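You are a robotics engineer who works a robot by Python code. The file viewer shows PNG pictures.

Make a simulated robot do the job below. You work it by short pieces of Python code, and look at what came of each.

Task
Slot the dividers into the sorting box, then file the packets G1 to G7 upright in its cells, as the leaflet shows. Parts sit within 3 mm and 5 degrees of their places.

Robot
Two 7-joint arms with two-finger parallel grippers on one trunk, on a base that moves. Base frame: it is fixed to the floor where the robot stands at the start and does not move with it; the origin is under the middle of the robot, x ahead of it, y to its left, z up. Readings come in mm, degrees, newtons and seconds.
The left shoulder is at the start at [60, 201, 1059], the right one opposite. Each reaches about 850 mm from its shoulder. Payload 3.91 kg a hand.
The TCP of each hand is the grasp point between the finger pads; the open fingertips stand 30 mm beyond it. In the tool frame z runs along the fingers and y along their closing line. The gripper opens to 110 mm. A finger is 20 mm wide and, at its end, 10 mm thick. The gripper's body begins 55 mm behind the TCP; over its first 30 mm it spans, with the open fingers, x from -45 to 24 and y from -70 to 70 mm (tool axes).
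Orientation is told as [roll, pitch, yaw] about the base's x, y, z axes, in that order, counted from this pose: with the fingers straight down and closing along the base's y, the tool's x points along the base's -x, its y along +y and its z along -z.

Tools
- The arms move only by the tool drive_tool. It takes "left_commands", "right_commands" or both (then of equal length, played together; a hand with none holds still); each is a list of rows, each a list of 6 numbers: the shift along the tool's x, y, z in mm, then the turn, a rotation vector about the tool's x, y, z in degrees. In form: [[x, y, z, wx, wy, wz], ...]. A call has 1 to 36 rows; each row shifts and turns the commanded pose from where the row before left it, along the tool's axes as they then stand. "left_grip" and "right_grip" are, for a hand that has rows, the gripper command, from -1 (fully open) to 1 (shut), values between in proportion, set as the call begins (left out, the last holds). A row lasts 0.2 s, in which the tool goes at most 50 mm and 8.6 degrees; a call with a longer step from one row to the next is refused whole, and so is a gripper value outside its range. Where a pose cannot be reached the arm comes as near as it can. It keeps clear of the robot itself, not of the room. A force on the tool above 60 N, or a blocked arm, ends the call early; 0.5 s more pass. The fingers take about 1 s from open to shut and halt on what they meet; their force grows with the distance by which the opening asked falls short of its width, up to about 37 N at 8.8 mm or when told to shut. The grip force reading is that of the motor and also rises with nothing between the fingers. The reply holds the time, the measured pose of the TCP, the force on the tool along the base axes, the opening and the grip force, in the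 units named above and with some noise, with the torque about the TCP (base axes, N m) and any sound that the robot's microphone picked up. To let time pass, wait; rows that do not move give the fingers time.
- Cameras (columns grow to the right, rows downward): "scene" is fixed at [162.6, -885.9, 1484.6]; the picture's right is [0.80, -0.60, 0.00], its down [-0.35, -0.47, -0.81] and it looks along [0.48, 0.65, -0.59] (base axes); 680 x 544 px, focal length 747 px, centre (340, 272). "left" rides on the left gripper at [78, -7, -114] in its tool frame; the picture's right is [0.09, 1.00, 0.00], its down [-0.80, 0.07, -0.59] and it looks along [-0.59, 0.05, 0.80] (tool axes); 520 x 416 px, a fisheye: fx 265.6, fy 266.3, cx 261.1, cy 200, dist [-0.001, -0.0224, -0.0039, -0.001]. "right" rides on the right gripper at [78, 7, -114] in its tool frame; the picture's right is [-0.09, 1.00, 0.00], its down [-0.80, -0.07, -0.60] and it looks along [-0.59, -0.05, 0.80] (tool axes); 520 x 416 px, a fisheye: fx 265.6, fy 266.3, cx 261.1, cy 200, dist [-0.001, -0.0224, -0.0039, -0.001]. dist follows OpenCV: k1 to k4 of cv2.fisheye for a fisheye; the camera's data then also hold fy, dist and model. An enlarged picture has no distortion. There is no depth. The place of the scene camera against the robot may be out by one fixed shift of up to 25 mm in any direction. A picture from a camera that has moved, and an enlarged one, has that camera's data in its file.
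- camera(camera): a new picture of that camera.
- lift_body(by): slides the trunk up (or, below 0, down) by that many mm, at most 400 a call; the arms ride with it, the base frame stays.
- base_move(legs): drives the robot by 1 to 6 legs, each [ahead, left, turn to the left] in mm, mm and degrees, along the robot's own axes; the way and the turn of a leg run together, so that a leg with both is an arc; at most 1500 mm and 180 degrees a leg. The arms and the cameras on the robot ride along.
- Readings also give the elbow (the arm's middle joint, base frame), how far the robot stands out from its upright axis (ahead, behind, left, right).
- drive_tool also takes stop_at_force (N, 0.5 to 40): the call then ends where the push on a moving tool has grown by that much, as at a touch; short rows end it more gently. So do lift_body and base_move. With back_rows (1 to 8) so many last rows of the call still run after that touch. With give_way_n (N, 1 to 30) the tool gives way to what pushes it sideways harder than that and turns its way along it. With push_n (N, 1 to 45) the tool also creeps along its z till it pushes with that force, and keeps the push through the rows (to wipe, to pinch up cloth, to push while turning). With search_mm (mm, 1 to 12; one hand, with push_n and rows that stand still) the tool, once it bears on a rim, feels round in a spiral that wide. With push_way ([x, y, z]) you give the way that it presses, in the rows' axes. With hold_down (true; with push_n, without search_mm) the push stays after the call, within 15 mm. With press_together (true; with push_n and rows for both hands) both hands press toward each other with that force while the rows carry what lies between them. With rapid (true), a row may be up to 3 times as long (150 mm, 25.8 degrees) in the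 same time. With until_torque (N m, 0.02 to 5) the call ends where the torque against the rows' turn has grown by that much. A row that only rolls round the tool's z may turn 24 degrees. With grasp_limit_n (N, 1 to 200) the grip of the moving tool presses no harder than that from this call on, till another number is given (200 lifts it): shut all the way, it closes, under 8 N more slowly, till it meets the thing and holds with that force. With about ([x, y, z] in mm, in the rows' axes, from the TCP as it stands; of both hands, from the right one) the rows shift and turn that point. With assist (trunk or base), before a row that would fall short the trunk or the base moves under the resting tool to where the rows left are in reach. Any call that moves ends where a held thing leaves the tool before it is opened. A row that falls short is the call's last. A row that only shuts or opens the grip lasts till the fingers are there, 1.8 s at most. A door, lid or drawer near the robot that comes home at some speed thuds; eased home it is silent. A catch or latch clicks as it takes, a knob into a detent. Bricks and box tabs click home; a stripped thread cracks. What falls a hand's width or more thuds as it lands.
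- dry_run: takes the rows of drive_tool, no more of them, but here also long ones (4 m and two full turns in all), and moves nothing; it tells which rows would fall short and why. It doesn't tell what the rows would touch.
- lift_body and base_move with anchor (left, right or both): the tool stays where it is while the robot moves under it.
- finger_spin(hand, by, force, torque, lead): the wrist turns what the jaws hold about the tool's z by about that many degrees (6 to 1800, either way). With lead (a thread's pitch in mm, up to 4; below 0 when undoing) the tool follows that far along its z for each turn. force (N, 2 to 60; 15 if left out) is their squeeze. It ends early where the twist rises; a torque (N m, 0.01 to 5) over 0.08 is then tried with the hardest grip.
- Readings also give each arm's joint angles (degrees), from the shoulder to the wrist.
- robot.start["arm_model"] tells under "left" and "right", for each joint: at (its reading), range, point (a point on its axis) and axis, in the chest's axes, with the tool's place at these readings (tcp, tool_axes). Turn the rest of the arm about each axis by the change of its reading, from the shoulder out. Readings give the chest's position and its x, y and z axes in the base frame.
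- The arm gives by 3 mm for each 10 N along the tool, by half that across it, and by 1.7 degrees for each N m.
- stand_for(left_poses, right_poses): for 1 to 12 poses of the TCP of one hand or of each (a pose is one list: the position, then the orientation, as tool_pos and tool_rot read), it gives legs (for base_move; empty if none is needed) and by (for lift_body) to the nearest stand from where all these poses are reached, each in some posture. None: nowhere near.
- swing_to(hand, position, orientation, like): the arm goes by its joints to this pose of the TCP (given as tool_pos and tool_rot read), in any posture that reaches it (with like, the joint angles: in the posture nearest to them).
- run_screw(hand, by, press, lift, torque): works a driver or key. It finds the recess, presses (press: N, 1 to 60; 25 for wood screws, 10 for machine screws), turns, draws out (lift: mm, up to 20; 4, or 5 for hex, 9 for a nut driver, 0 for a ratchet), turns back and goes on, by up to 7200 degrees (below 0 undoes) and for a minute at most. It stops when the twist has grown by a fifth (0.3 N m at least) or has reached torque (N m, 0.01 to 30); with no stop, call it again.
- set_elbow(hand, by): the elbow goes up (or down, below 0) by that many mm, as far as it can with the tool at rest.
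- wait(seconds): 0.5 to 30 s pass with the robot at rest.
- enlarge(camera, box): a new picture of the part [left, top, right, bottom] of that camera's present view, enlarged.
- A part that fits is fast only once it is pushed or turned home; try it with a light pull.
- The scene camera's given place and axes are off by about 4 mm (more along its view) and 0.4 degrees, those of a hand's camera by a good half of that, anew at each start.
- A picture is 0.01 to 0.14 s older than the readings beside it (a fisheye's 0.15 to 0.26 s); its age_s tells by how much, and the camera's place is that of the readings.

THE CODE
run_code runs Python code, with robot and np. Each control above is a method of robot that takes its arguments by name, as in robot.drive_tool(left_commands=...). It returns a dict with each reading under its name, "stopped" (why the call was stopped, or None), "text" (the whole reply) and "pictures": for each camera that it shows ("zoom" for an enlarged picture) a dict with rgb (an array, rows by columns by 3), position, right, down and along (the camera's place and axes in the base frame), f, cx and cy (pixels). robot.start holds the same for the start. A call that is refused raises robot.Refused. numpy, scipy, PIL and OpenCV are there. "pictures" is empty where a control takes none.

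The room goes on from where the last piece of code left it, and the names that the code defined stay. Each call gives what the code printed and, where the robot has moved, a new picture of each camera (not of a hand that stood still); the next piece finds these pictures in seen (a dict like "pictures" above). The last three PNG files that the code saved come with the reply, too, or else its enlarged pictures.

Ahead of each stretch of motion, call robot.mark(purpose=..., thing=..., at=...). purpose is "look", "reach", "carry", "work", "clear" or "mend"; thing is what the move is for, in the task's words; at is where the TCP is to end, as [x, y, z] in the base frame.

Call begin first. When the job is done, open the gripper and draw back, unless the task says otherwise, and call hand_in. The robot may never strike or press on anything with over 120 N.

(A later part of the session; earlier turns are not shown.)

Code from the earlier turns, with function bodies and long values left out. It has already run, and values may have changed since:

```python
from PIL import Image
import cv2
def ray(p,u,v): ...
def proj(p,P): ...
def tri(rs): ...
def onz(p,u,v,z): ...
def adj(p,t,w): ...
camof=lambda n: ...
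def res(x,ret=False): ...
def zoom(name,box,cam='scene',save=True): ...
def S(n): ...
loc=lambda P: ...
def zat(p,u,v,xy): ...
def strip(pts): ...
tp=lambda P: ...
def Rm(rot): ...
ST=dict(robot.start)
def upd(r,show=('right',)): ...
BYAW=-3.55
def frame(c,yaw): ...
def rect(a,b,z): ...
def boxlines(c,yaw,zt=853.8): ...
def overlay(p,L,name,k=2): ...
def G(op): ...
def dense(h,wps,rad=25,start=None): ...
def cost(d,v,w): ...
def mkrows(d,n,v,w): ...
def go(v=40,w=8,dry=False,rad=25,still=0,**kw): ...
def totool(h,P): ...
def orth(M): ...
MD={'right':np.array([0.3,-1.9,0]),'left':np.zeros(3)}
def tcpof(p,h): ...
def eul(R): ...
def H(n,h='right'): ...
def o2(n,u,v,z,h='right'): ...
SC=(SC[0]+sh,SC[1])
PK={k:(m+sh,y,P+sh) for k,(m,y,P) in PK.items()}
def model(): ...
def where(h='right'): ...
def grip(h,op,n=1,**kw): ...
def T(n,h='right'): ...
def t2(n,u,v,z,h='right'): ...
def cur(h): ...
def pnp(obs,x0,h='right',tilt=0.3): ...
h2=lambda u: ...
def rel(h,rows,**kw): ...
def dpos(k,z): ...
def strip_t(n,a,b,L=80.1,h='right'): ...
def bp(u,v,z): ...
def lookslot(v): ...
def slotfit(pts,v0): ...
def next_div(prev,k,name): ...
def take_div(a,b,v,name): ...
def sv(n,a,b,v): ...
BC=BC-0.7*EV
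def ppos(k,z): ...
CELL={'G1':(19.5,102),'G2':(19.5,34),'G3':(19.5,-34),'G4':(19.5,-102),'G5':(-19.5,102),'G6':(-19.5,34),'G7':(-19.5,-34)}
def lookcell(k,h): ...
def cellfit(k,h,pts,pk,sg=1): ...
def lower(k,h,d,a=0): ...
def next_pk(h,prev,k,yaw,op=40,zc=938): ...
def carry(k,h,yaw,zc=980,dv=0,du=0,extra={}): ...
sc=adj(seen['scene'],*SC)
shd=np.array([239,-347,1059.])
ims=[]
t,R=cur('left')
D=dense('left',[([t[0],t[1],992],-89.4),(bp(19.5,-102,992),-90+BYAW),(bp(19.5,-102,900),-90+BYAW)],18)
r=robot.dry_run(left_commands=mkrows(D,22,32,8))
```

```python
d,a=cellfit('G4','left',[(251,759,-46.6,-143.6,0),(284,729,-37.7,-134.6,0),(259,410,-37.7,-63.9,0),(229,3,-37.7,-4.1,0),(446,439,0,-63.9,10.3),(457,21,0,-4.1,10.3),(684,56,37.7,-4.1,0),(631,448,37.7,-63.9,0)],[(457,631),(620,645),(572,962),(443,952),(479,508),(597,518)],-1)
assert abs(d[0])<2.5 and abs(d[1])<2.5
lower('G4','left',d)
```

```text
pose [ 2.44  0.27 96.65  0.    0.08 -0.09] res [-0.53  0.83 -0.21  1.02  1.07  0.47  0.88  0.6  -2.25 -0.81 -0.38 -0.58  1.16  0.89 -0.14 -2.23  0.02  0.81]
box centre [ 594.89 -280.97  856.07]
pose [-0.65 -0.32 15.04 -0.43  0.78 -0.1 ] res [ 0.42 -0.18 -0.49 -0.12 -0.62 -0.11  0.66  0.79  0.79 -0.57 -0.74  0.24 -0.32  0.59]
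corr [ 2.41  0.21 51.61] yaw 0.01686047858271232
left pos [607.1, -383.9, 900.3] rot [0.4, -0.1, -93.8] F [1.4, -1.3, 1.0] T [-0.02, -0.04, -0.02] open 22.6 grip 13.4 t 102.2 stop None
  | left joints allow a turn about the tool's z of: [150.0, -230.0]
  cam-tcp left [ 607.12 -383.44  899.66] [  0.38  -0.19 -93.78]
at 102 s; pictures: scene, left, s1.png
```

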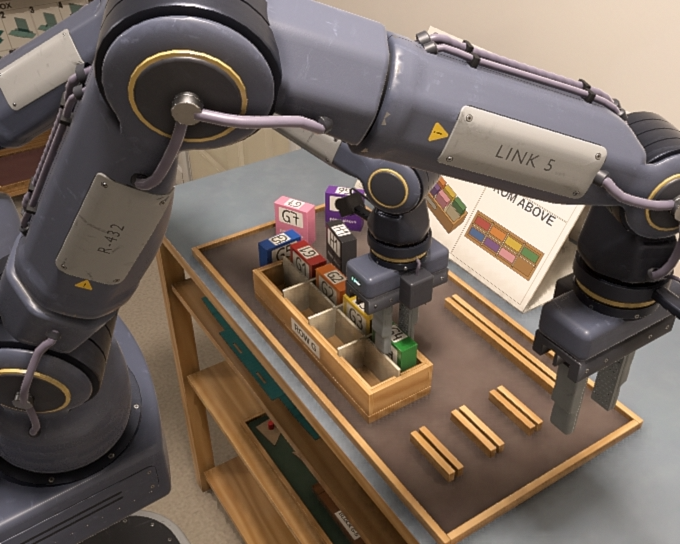

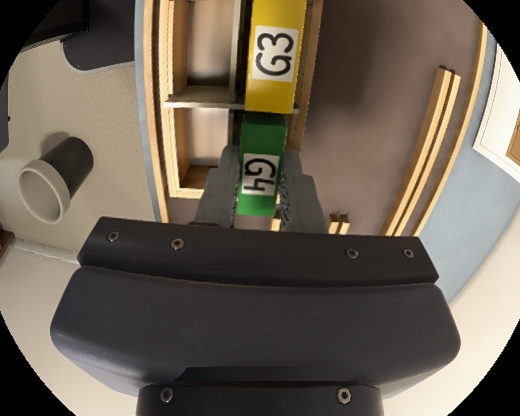

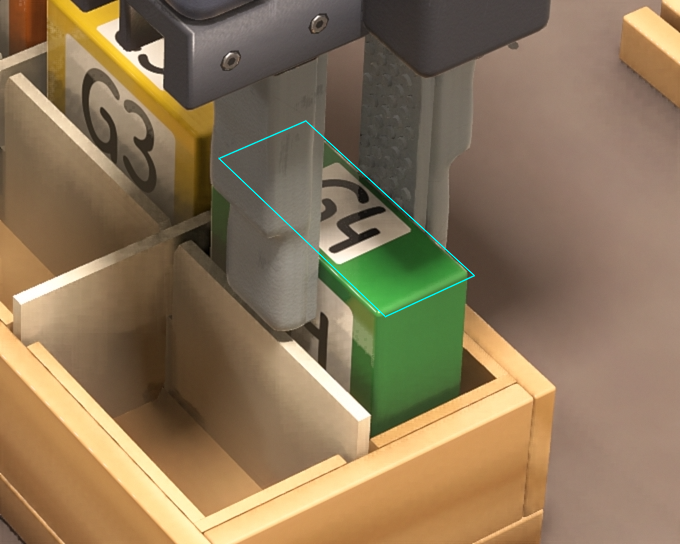

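```python
upd(robot.wait(seconds=0.5),('left',))
zoom('a1',[150,10,370,235],'left',False);overlay(T('a1','left'),[],'a1')
```

```text
left pos [606.9, -383.8, 900.3] rot [0.4, -0.1, -93.9] F [1.2, -1.5, 1.7] T [0.04, -0.04, -0.01] open 22.6 grip 13.8 t 102.7 stop None
at 103 s; pictures: scene, a1.png
```

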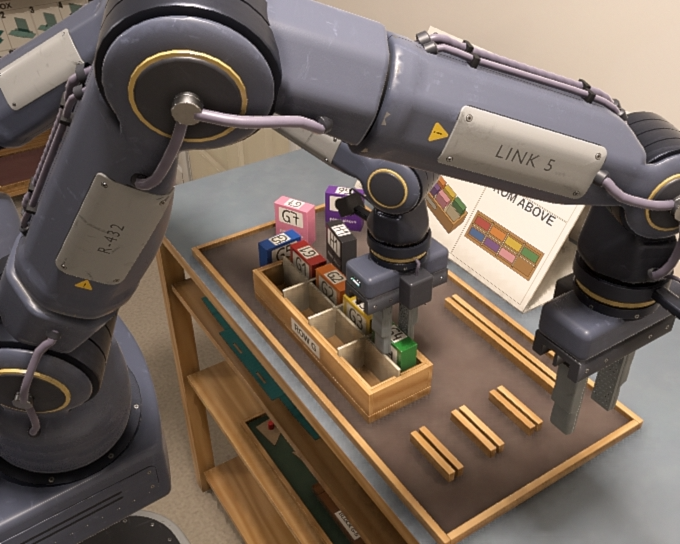

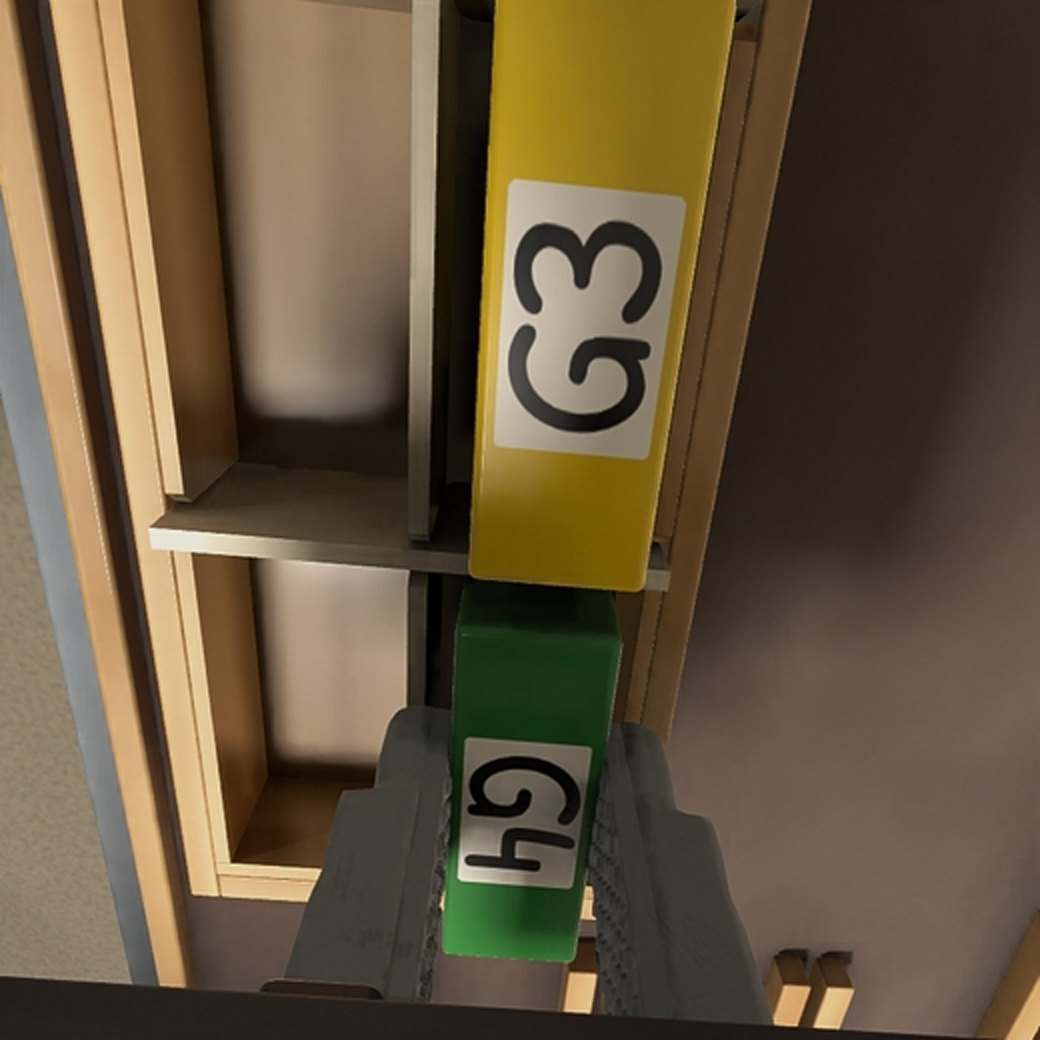

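```python
d,a=cellfit('G4','left',[(192,894,-46.6,-143.6,0),(231,860,-37.7,-134.6,0),(185,495,-37.7,-63.9,0),(419,538,0,-63.9,10.3),(734,40,37.7,-4.1,0),(656,538,37.7,-63.9,0)],[(457,631),(620,645),(573,963),(443,952),None,None],-1)
print(t2('a1',469,578,15,'left'),t2('a1',643,593,15,'left'))
print(PK['G5'][0],loc(PK['G5'][0]))
```

```text
pose [-1.49  0.2  44.06 -0.06  0.18 -0.18] res [ 0.54  1.24  0.22  2.68  0.37 -0.01 -1.78 -3.96  1.16  1.84 -0.58 -1.25 -0.59  1.79]
box centre [ 594.16 -282.01  855.59]
pose [-0.35 -0.31 14.4  -0.98  1.13 -0.2 ] res [-0.05 -0.38  0.1   0.13 -0.98 -0.45  0.91  0.78 -0.73  0.85]
corr [-2.14 -0.34 -0.34] yaw 0.013289576469310782
[ 36.48 -10.64  15.  ] [36.54 13.32 15.  ]
[ 616.92 -113.76  871.8 ] [ 12.78 170.22 871.8 ]
at 103 s; pictures: none, as the robot has not moved
```

```python
rel('left',[[-1.2,0.2,-0.5],[0,0,0]])
def chk(ks,name='s1',k_=1):
    u,v=np.mean([CELL[k] for k in ks],0);u0,v0=proj(sc,frame(BC,BYAW)([u,v,870]))[0];w_=50+12*len(ks)
    zoom(name,[int(u0-w_),int(v0-w_*.8),int(u0+w_),int(v0+w_*.8)],save=False)
    overlay(S(name),[frame(BC,BYAW)(np.array(rect(11.5,29.75,886.3))+[*CELL[k],0]) for k in ks],name,k_)
chk(['G4'])
```

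```text
left pos [608.6, -385.0, 899.9] rot [0.2, 0.0, -93.7] F [-0.2, 0.3, 0.3] T [0.06, 0.02, 0.04] open 22.6 grip 13.6 t 103.1 stop None
  | left joints allow a turn about the tool's z of: [150.0, -230.0]
at 103 s; pictures: scene, s1.png
```

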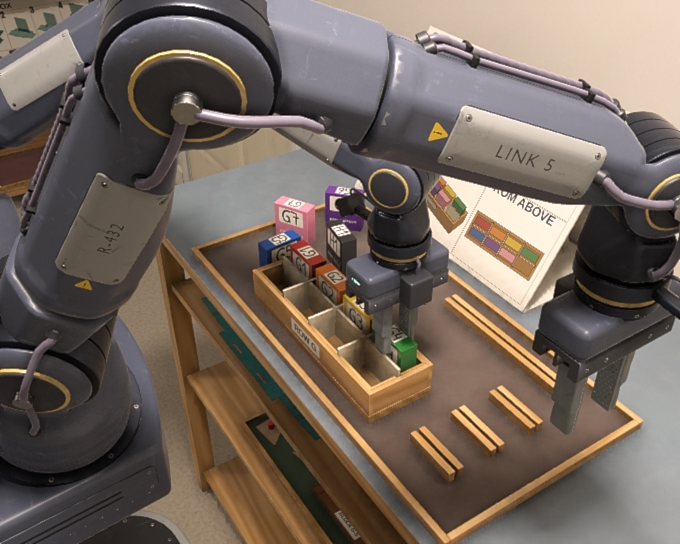

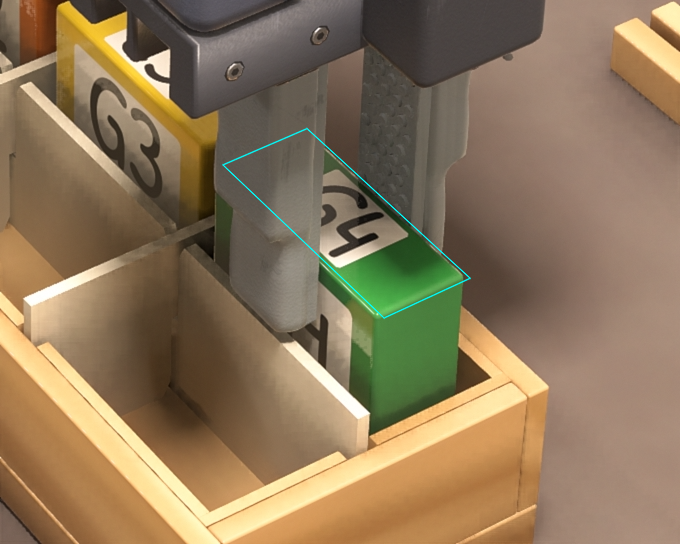

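```python
t,R=cur('left')
robot.mark(purpose='clear',thing='packet G4',at=[t[0],t[1],940]);grip('left',78)
chk(['G4'])
t1,R=cur('left');t=(t+t1)/2
robot.mark(purpose='reach',thing='packet G5',at=list(ppos('G5',886)))
go(v=34,rad=18,still=2,left=[([t[0],t[1],942],eul(R)[2]),(ppos('G5',942),-89.9),(ppos('G5',886),-89.9)]);where('left')
zoom('a1',[170,40,350,230],'left',False);overlay(T('a1','left'),[rect(11.5,29.75,15.5)],'a1',1)
```

```text
left pos [608.2, -385.5, 899.4] rot [0.1, 0.1, -93.7] F [-0.6, 0.8, -0.5] T [-0.01, 0.02, -0.01] open 77.7 grip 0.0 t 104.4 stop None
  | left joints allow a turn about the tool's z of: [150.0, -230.0]
left pos [617.6, -111.4, 887.4] rot [-0.1, 0.1, -90.0] F [0.0, -1.0, -0.8] T [0.01, -0.01, -0.02] open 77.7 grip 0.0 t 107.4 stop None
  | left joints allow a turn about the tool's z of: [150.0, -290.0]
  cam-tcp left [ 618.3  -111.53  886.78] [ -0.13   0.06 -89.99]
at 107 s; pictures: scene, left, s1.png, a1.png
```

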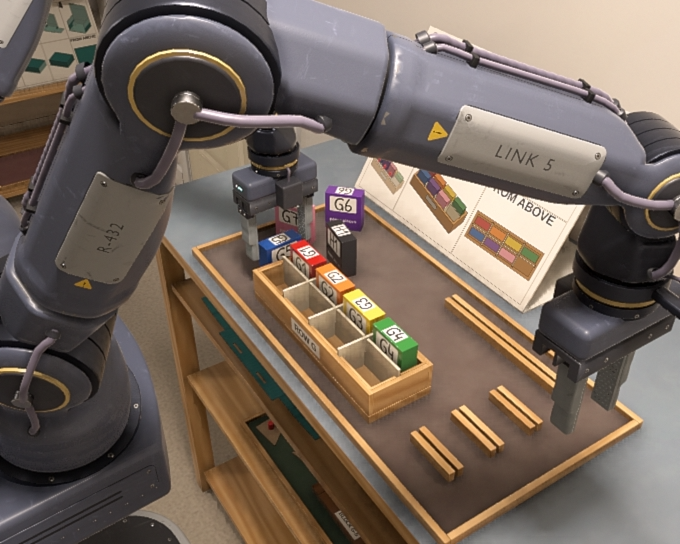

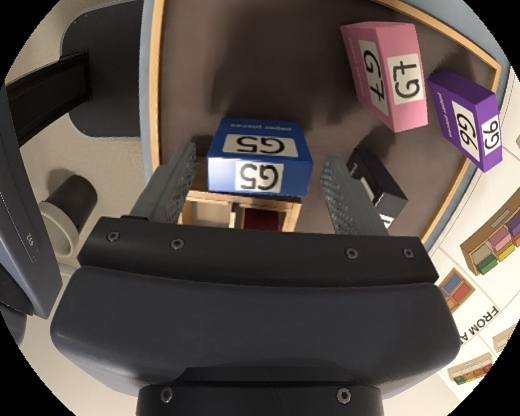

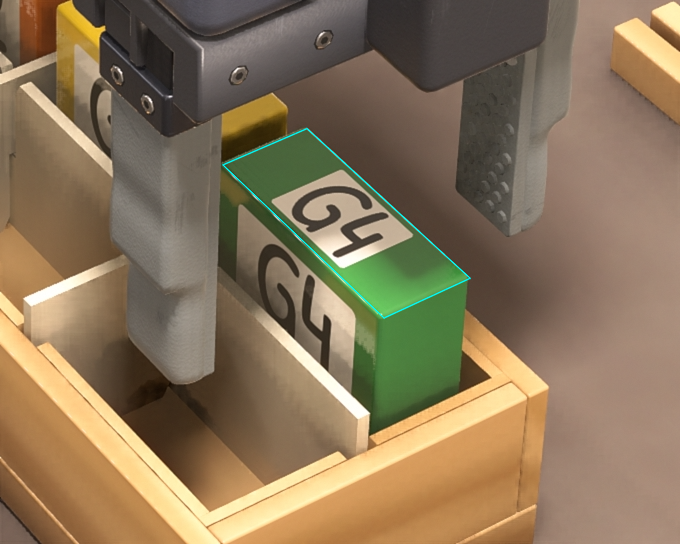

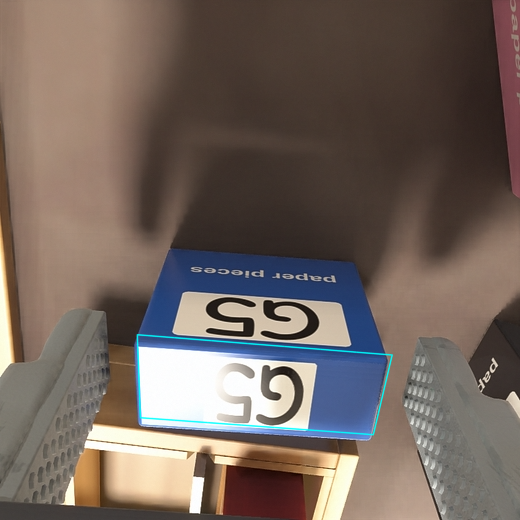

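```python
def carry(k,h,yaw,zc=980,dv=0,du=0,wd=23):
    t1,_=cur(h)
    r=grip(h,0,n=1,grasp_limit_n=16);t,R=cur(h);t=(t+t1)/2
    assert abs(r[h+'_opening']-wd)<3 and r[h+'_grip_force']>6
    u,v=CELL[k];u+=du;v+=dv;robot.mark(purpose='carry',thing='packet '+k,at=list(bp(u,v,900)))
    go(v=32,rad=18,still=2,**{h:[([t[0],t[1],zc],eul(R)[2]),(bp(u,v,zc),yaw),(bp(u,v,953),yaw)]});where(h);lookcell(k,h)
BA=np.array([595.0,-282.3,0])
carry('G5','left',BYAW,zc=990,du=-2.3,wd=59.5)
```

```text
left pos [618.2, -112.4, 886.3] rot [-0.1, 0.1, -90.0] F [0.0, 0.4, 2.6] T [0.01, 0.04, -0.02] open 58.6 grip 13.4 t 109.3 stop None
  | left joints allow a turn about the tool's z of: [150.0, -290.0]
left pos [581.0, -180.6, 951.7] rot [-0.2, 0.1, -3.3] F [-0.6, 0.4, -0.1] T [0.0, 0.0, 0.0] open 58.6 grip 13.1 t 113.4 stop None
  | left joints allow a turn about the tool's z of: [250.0, -190.0]
  cam-tcp left [ 580.42 -179.54  952.09] [-0.12  0.05 -3.33]
at 113 s; pictures: scene, left, a1.png, s1.png
```

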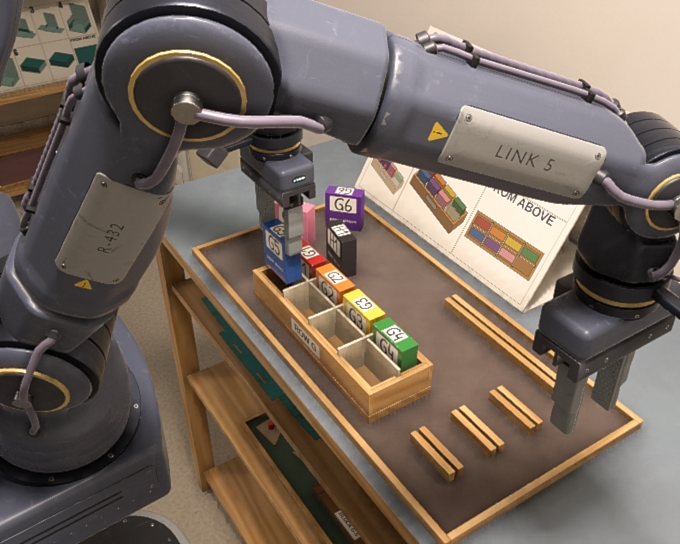

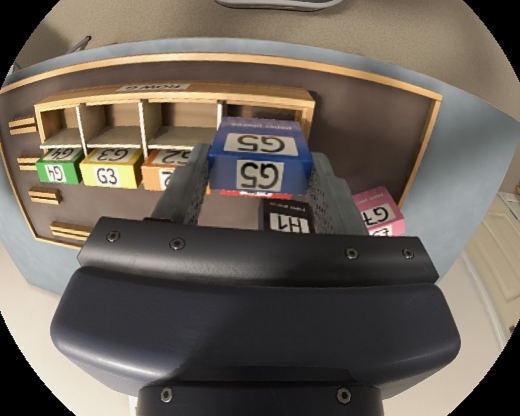

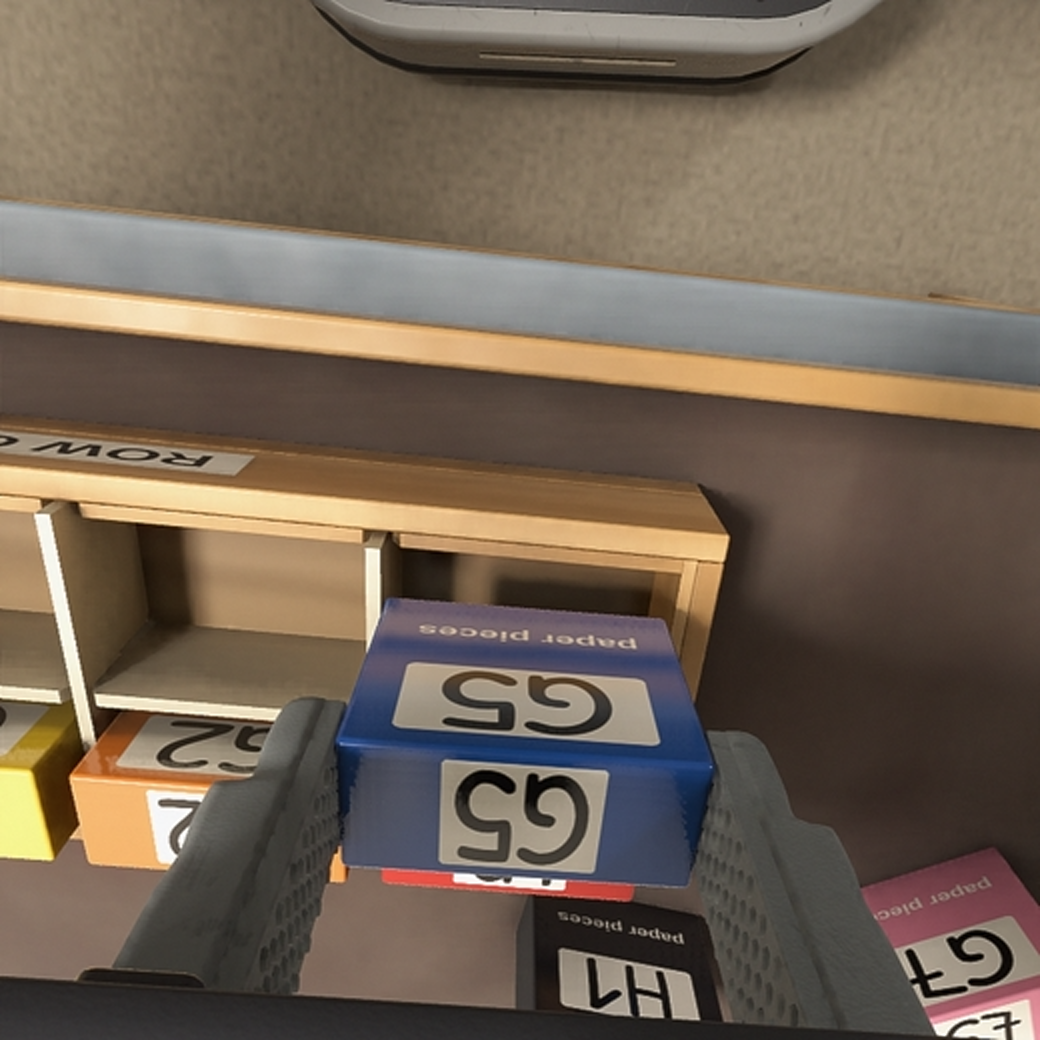

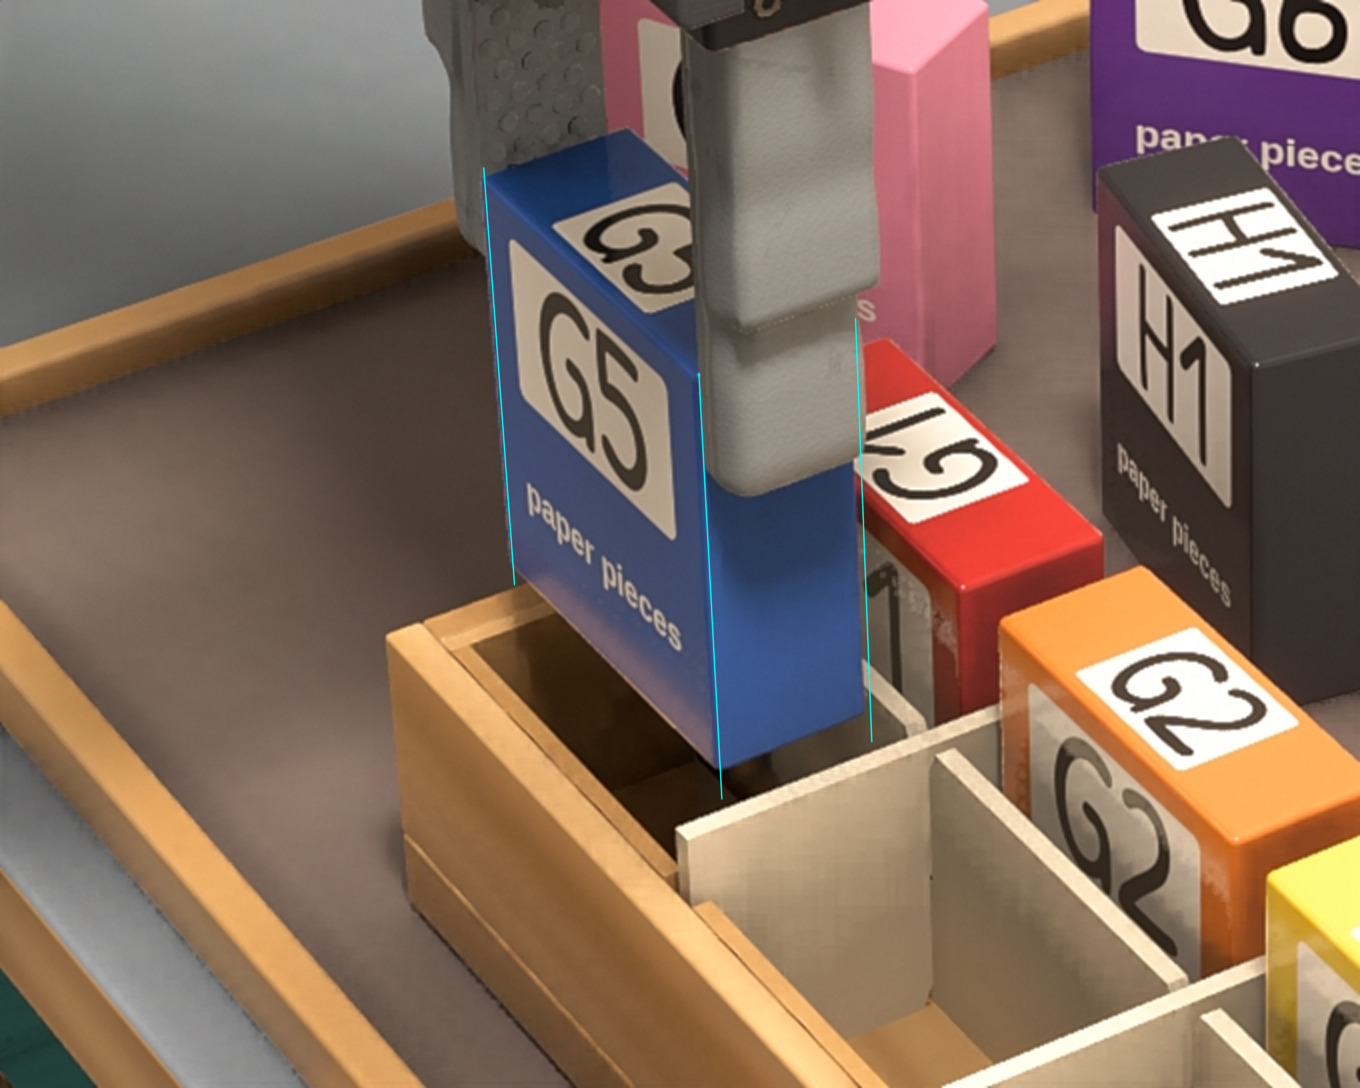

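```python
u0,v0=CELL['G5']
x=pnp([('a1',a,b,[-(u-u0),v-v0,-dz]) for a,b,u,v,dz in[(729,534,-46.6,143.6,0),(682,574,-37.7,134.6,0),(401,547,-37.7,72.1,0),(361,542,-37.7,63.9,0),(82,516,-37.7,4.1,0),(97,699,0,4.1,10.3),(61,695,0,-4.1,10.3)]],[0,0,97,0,0,0],'left',0.15)
y=pnp([('a1',*q,P) for q,P in[((337,741),[11.5,-29.75,0]),((713,768),[11.5,29.75,0]),((686,887),[-11.5,29.75,0]),((344,865),[-11.5,-29.75,0]),((386,597),[11.5,-29.75,65]),((665,618),[11.5,29.75,65])]],[0,0,15,0,0,0],'left',2)
print(x[:3]-y[:3])
print(sv('s1',719,768,72.25),sv('s1',863,712,72.25),sv('s1',484,178,131.75),sv('s1',627,127,131.75))
```

```text
pose [-2.25  0.97 97.57 -0.01  0.01  0.26] res [ 0.69  1.24 -0.85 -1.35 -1.15 -1.    1.25  0.43  0.97 -0.03 -0.28 -0.11 -0.72  0.82 -0.1   0.13]
pose [-2.97 -0.13 18.54  0.14  1.05 -0.51] res [-0.24  1.67  0.47  1.    1.02 -1.89 -1.3  -1.81  0.02  0.14  0.05  0.8   0.1   0.79]
[ 0.72  1.11 79.03]
[-31.46  72.25 871.21] [ -8.49  72.25 871.44] [-31.6  131.75 935.4 ] [ -9.09 131.75 935.94]
at 113 s; pictures: none, as the robot has not moved
```

```python
lower('G5','left',[-0.6,0.7,50.5])
```

```text
left pos [581.0, -180.3, 900.3] rot [-0.2, 0.1, -3.3] F [0.5, -0.2, -0.3] T [-0.02, 0.0, 0.01] open 58.6 grip 13.7 t 117.1 stop stopped in row 15 (left hand): the force on the tool changed by as much as was asked; the commanded pose now lies on the row's line, as far along as the tool got
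  | left joints allow a turn about the tool's z of: [250.0, -190.0]
  | stopped in row 15 (left hand): the force on the tool changed by as much as was asked; the commanded pose now lies on the row's line, as far along as the tool got
  cam-tcp left [ 581.94 -180.38  901.02] [-0.12 -0.   -3.36]
at 117 s; pictures: scene, left, s1.png
```

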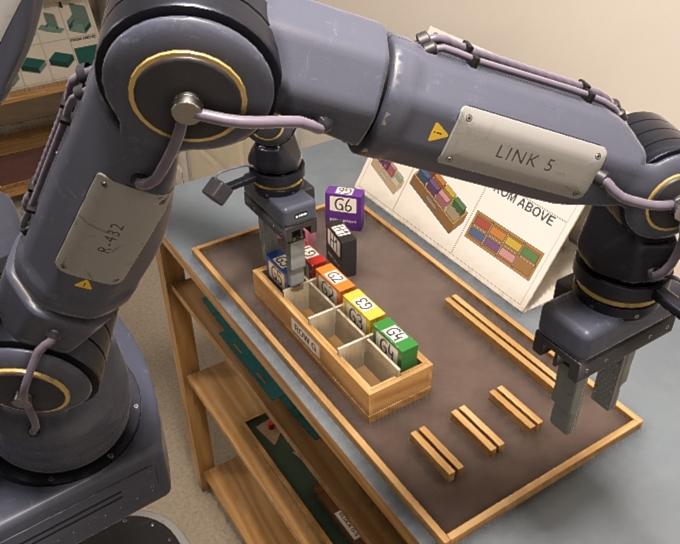

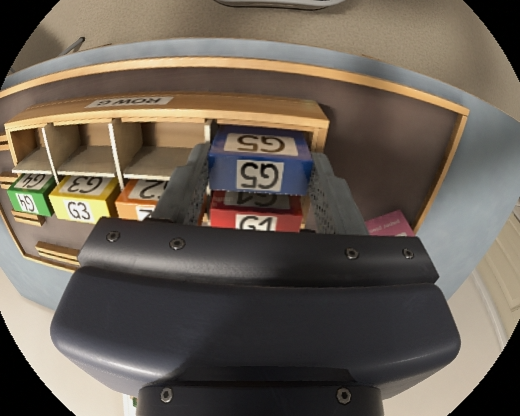

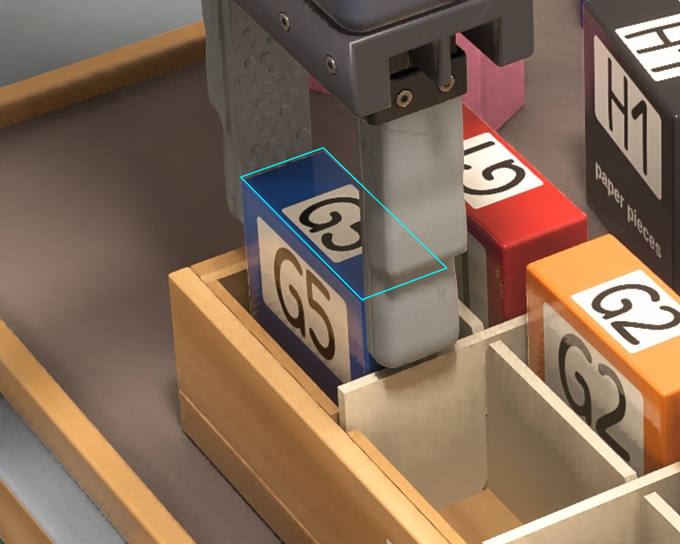

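```python
OFF=np.array([1.4,-0.5,0])
def next_pk(h,prev,k,yaw,op=40,zc=938):
    t,R=cur(h)
    robot.mark(purpose='clear',thing='packet '+prev,at=[t[0],t[1],zc]);grip(h,op)
    t1,R=cur(h);t=(t+t1)/2
    robot.mark(purpose='reach',thing='packet '+k,at=list(ppos(k,886)))
    go(v=32,rad=18,still=2,**{h:[([t[0],t[1],zc],eul(R)[2]),(ppos(k,zc),yaw),(ppos(k,886),yaw)]});where(h)
    zoom('a1',[170,40,350,230],h,False);overlay(T('a1',h),[rect(29.75,11.5,15.5)],'a1',1)
next_pk('left','G5','G6',-50.1,op=70,zc=942);chk(['G1','G2','G5'])
```

```text
left pos [580.6, -179.2, 901.4] rot [-0.2, 0.1, -3.3] F [0.6, 0.1, 0.0] T [-0.01, 0.01, -0.01] open 69.6 grip 0.0 t 118.0 stop None
  | left joints allow a turn about the tool's z of: [250.0, -190.0]
left pos [775.9, -60.1, 884.2] rot [0.3, 0.0, -50.2] F [-0.4, 0.0, 0.3] T [0.0, -0.04, -0.02] open 69.6 grip 0.2 t 120.8 stop None
  | left joints allow a turn about the tool's z of: [160.0, -230.0]
  cam-tcp left [775.63 -60.36 884.83] [  0.27  -0.05 -50.24]
at 121 s; pictures: scene, left, a1.png, s1.png
```

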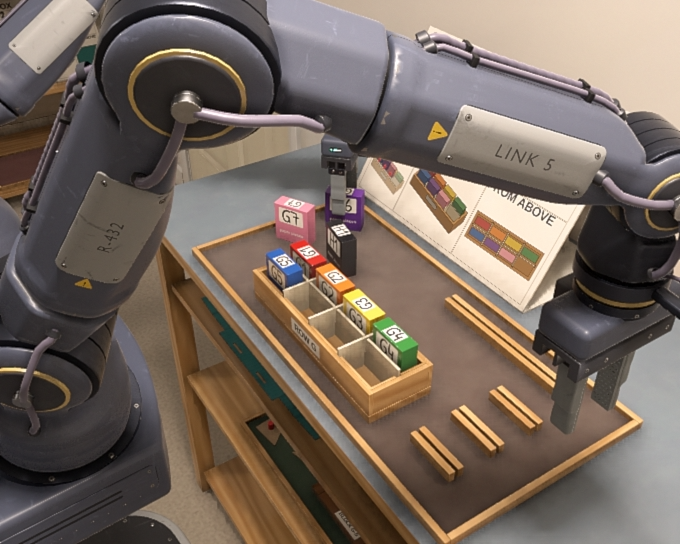

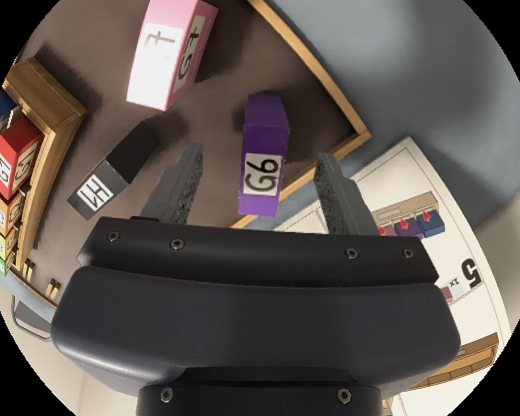

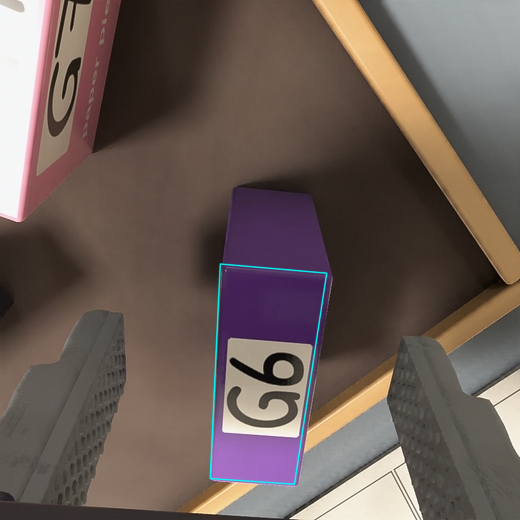

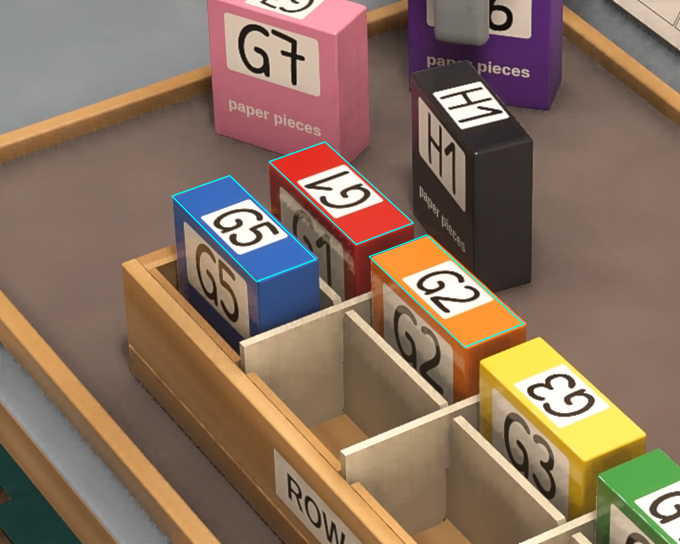

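```python
carry('G6','left',-90+BYAW,zc=992)
```

```text
left pos [775.6, -60.6, 885.1] rot [-0.1, -0.1, -50.4] F [-0.1, 0.9, 1.9] T [-0.07, -0.09, 0.02] open 22.8 grip 13.5 t 123.9 stop None
  | left joints allow a turn about the tool's z of: [160.0, -230.0]
left pos [580.7, -249.5, 950.4] rot [-0.1, 0.1, -92.9] F [-0.2, -0.5, -0.7] T [0.01, 0.03, -0.02] open 22.8 grip 13.6 t 127.6 stop None
  | left joints allow a turn about the tool's z of: [160.0, -260.0]
  cam-tcp left [ 580.08 -248.81  950.99] [ -0.02   0.06 -93.02]
at 128 s; pictures: scene, left, a1.png, s1.png
```

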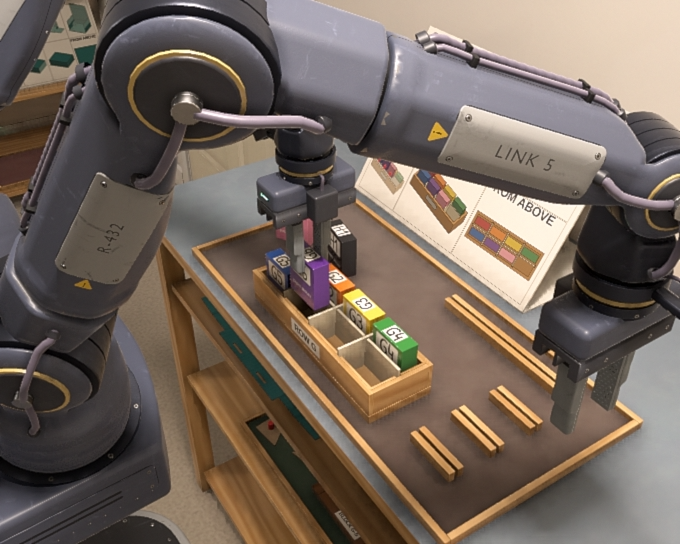

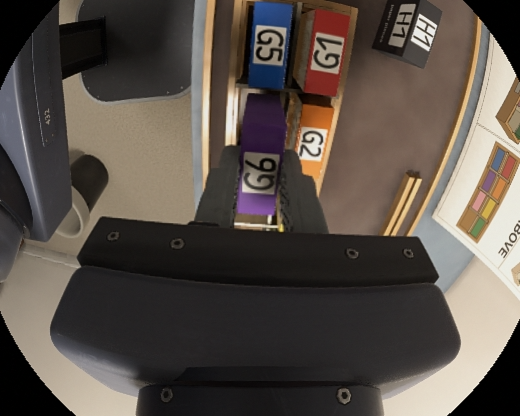

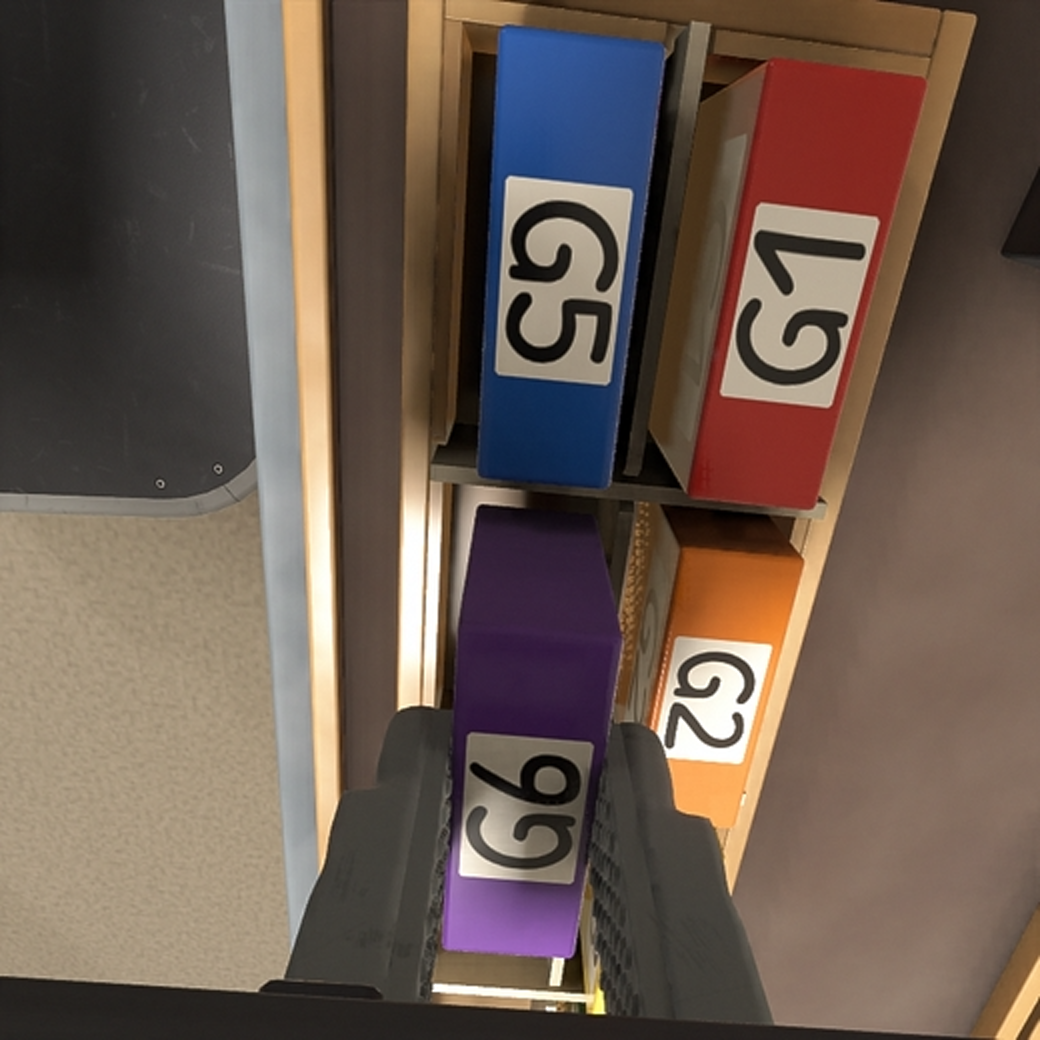

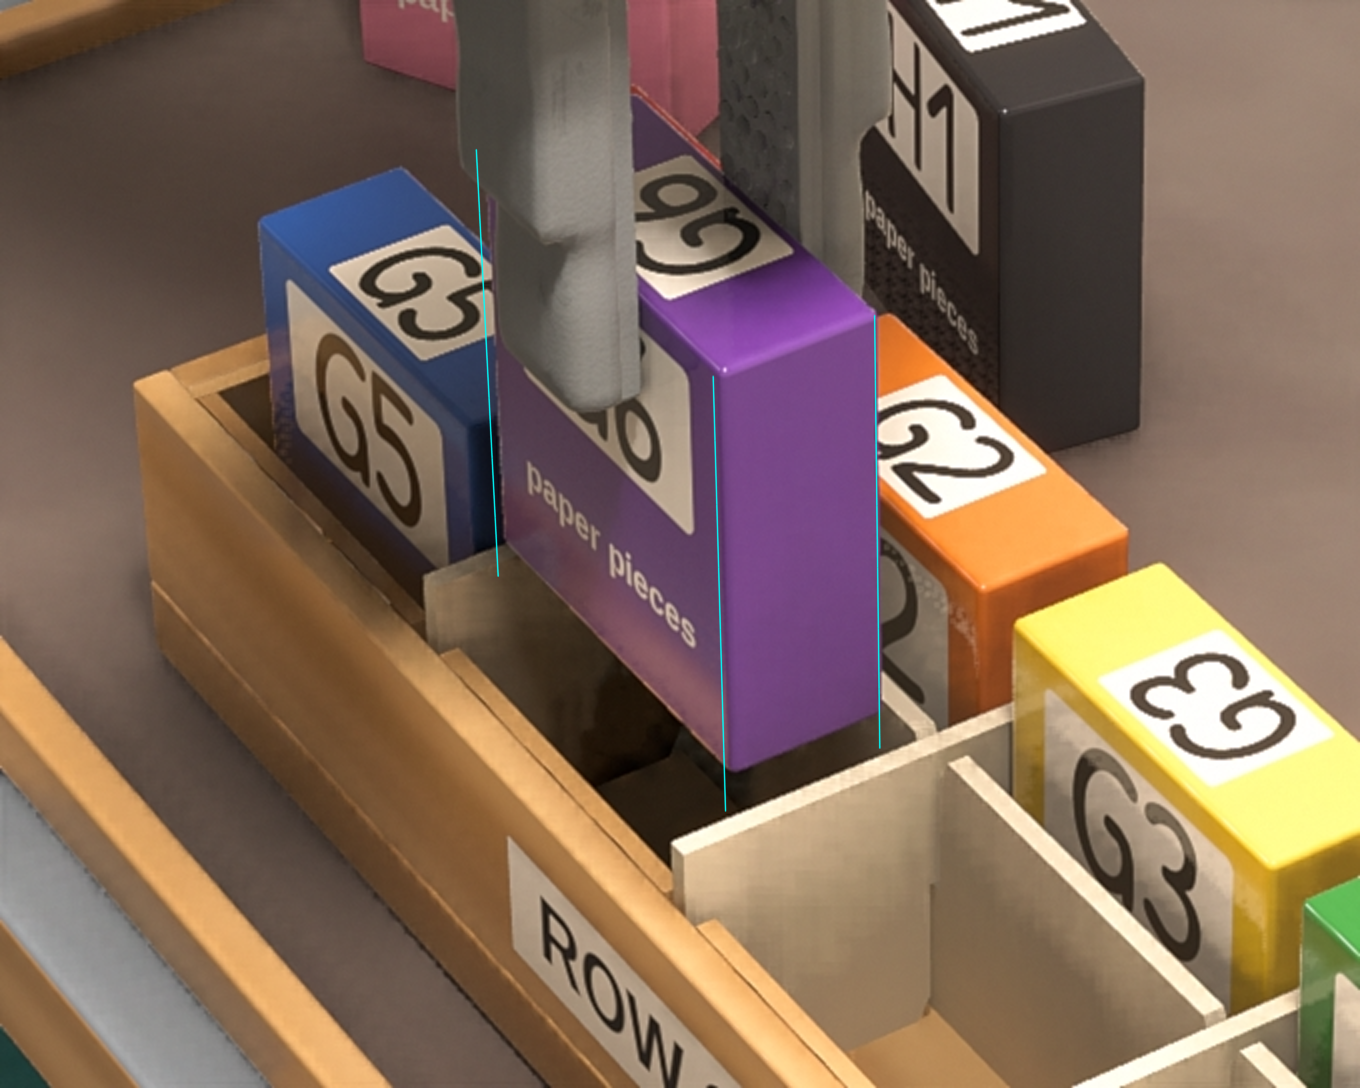

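```python
d,a=cellfit('G6','left',[(977,15,46.6,143.6,0),(461,23,-37.7,134.6,0),(711,54,4.1,134.6,0),(445,441,-37.7,72.1,0),(632,473,0,72.1,10.3),(700,22,0,137.4,10.3),(431,479,-40,66.5,10.3),(823,518,40,66.5,10.3)],[(458,627),(621,641),(573,958),(443,949),(477,505),(595,516)],-1)
print(sv('s1',733,772,4.25),sv('s1',878,713,4.25))
print([t2('a1',*q,66,'left') for q in[(680,547),(803,558),(735,828)]])
```

```text
pose [ 0.26 -1.55 95.74  0.05  0.03  0.27] res [ 1.1  -0.02 -0.08  1.65  0.14  2.19  0.31 -0.86  0.8  -3.27 -0.44 -1.85 -2.01  1.    0.06  0.92  0.51  0.3 ]
box centre [ 595.87 -283.51  855.25]
pose [-0.26 -0.24 15.55  0.04  0.71 -0.02] res [ 0.61 -0.12 -0.59 -0.32 -1.27  0.27  1.12  0.71  0.91 -0.1  -0.78 -0.37  0.03  0.53]
corr [-0.1  -1.27 50.19] yaw 0.2958167673751907
[-29.97   4.25 871.79] [ -7.48   4.25 871.84]
[array([29.59, 26.6 , 66.  ]), array([29.64, 49.99, 66.  ]), array([-30.09,  50.33,  66.  ])]
at 128 s; pictures: none, as the robot has not moved
```

```python
lower('G6','left',[0.1,-1.3,51.2],0.3)
```

```text
left pos [578.3, -247.6, 899.1] rot [-0.2, 0.2, -93.7] F [0.3, -0.6, -0.5] T [0.03, -0.02, 0.01] open 22.8 grip 14.1 t 131.4 stop stopped in row 15 (left hand): the force on the tool changed by as much as was asked; the commanded pose now lies on the row's line, as far along as the tool got
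  | left joints allow a turn about the tool's z of: [160.0, -260.0]
  | stopped in row 15 (left hand): the force on the tool changed by as much as was asked; the commanded pose now lies on the row's line, as far along as the tool got
  cam-tcp left [ 577.49 -247.48  899.23] [ -0.18   0.15 -93.66]
at 131 s; pictures: scene, left, s1.png
```

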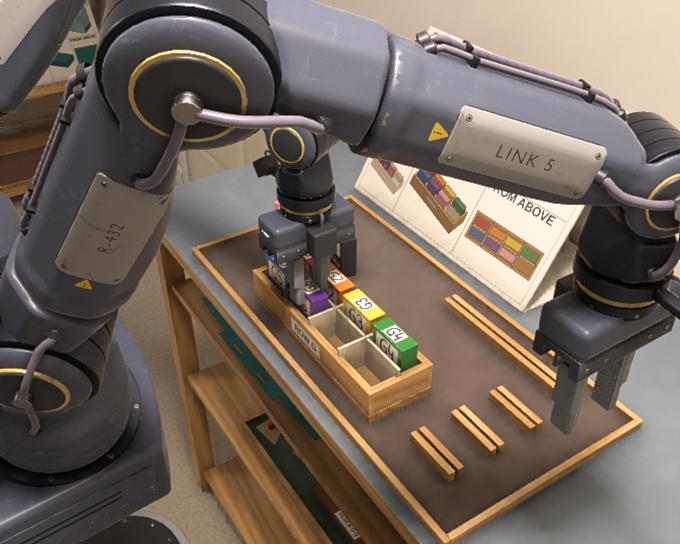

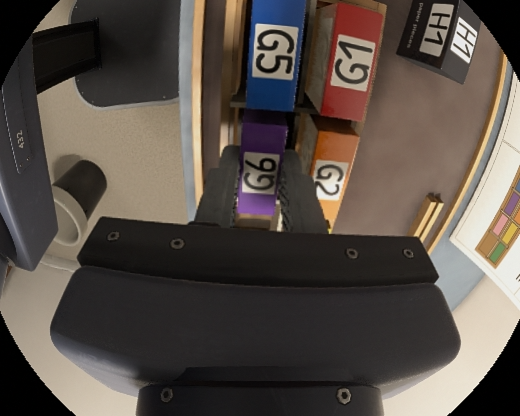

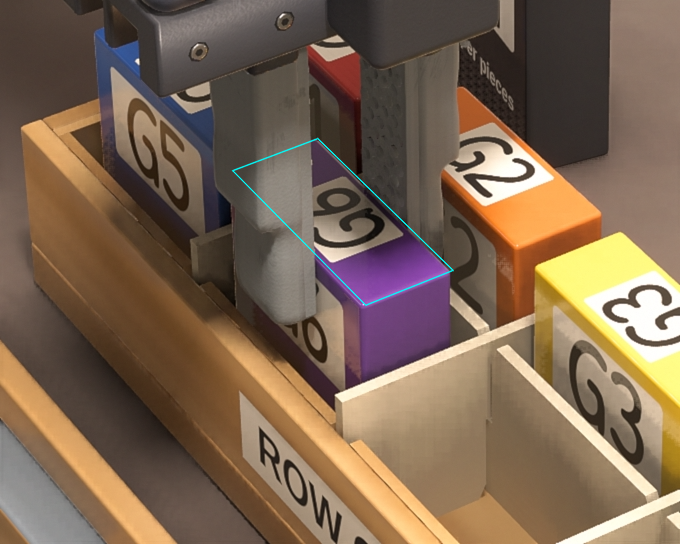

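```python
t,R=cur('left')
robot.mark(purpose='clear',thing='packet G6',at=[t[0],t[1],926]);grip('left',29)
rel('left',[[0,0,-5],[0,0,-10],[0,0,-12]])
t1,R=cur('left');t=(t+t1)/2
robot.mark(purpose='reach',thing='packet G7',at=list(ppos('G7',886)))
go(v=32,rad=18,still=2,left_grip=G(42),left=[(ppos('G7',938),-66),(ppos('G7',886.5),-66)]);where('left')
zoom('a1',[170,40,350,230],'left',False);overlay(T('a1','left'),[rect(29.75,11.5,15.5)],'a1',1);chk(['G2','G3','G6'])
```

```text
left pos [577.0, -246.7, 899.5] rot [0.1, -0.2, -93.7] F [-0.2, -0.2, 0.5] T [0.02, 0.0, 0.0] open 29.0 grip 0.0 t 132.1 stop None
  | left joints allow a turn about the tool's z of: [160.0, -260.0]
left pos [576.2, -246.6, 927.2] rot [0.1, -0.2, -93.7] F [-0.6, 0.2, -0.1] T [-0.02, 0.0, 0.01] open 29.0 grip 0.1 t 133.2 stop None
  | left joints allow a turn about the tool's z of: [160.0, -260.0]
left pos [690.6, -45.0, 887.9] rot [0.2, 0.0, -66.0] F [-0.7, 0.2, 0.5] T [0.0, 0.02, 0.01] open 41.8 grip 0.0 t 136.0 stop None
  | left joints allow a turn about the tool's z of: [160.0, -270.0]
  cam-tcp left [690.65 -45.02 887.53] [  0.19  -0.01 -66.  ]
at 136 s; pictures: scene, left, a1.png, s1.png
```

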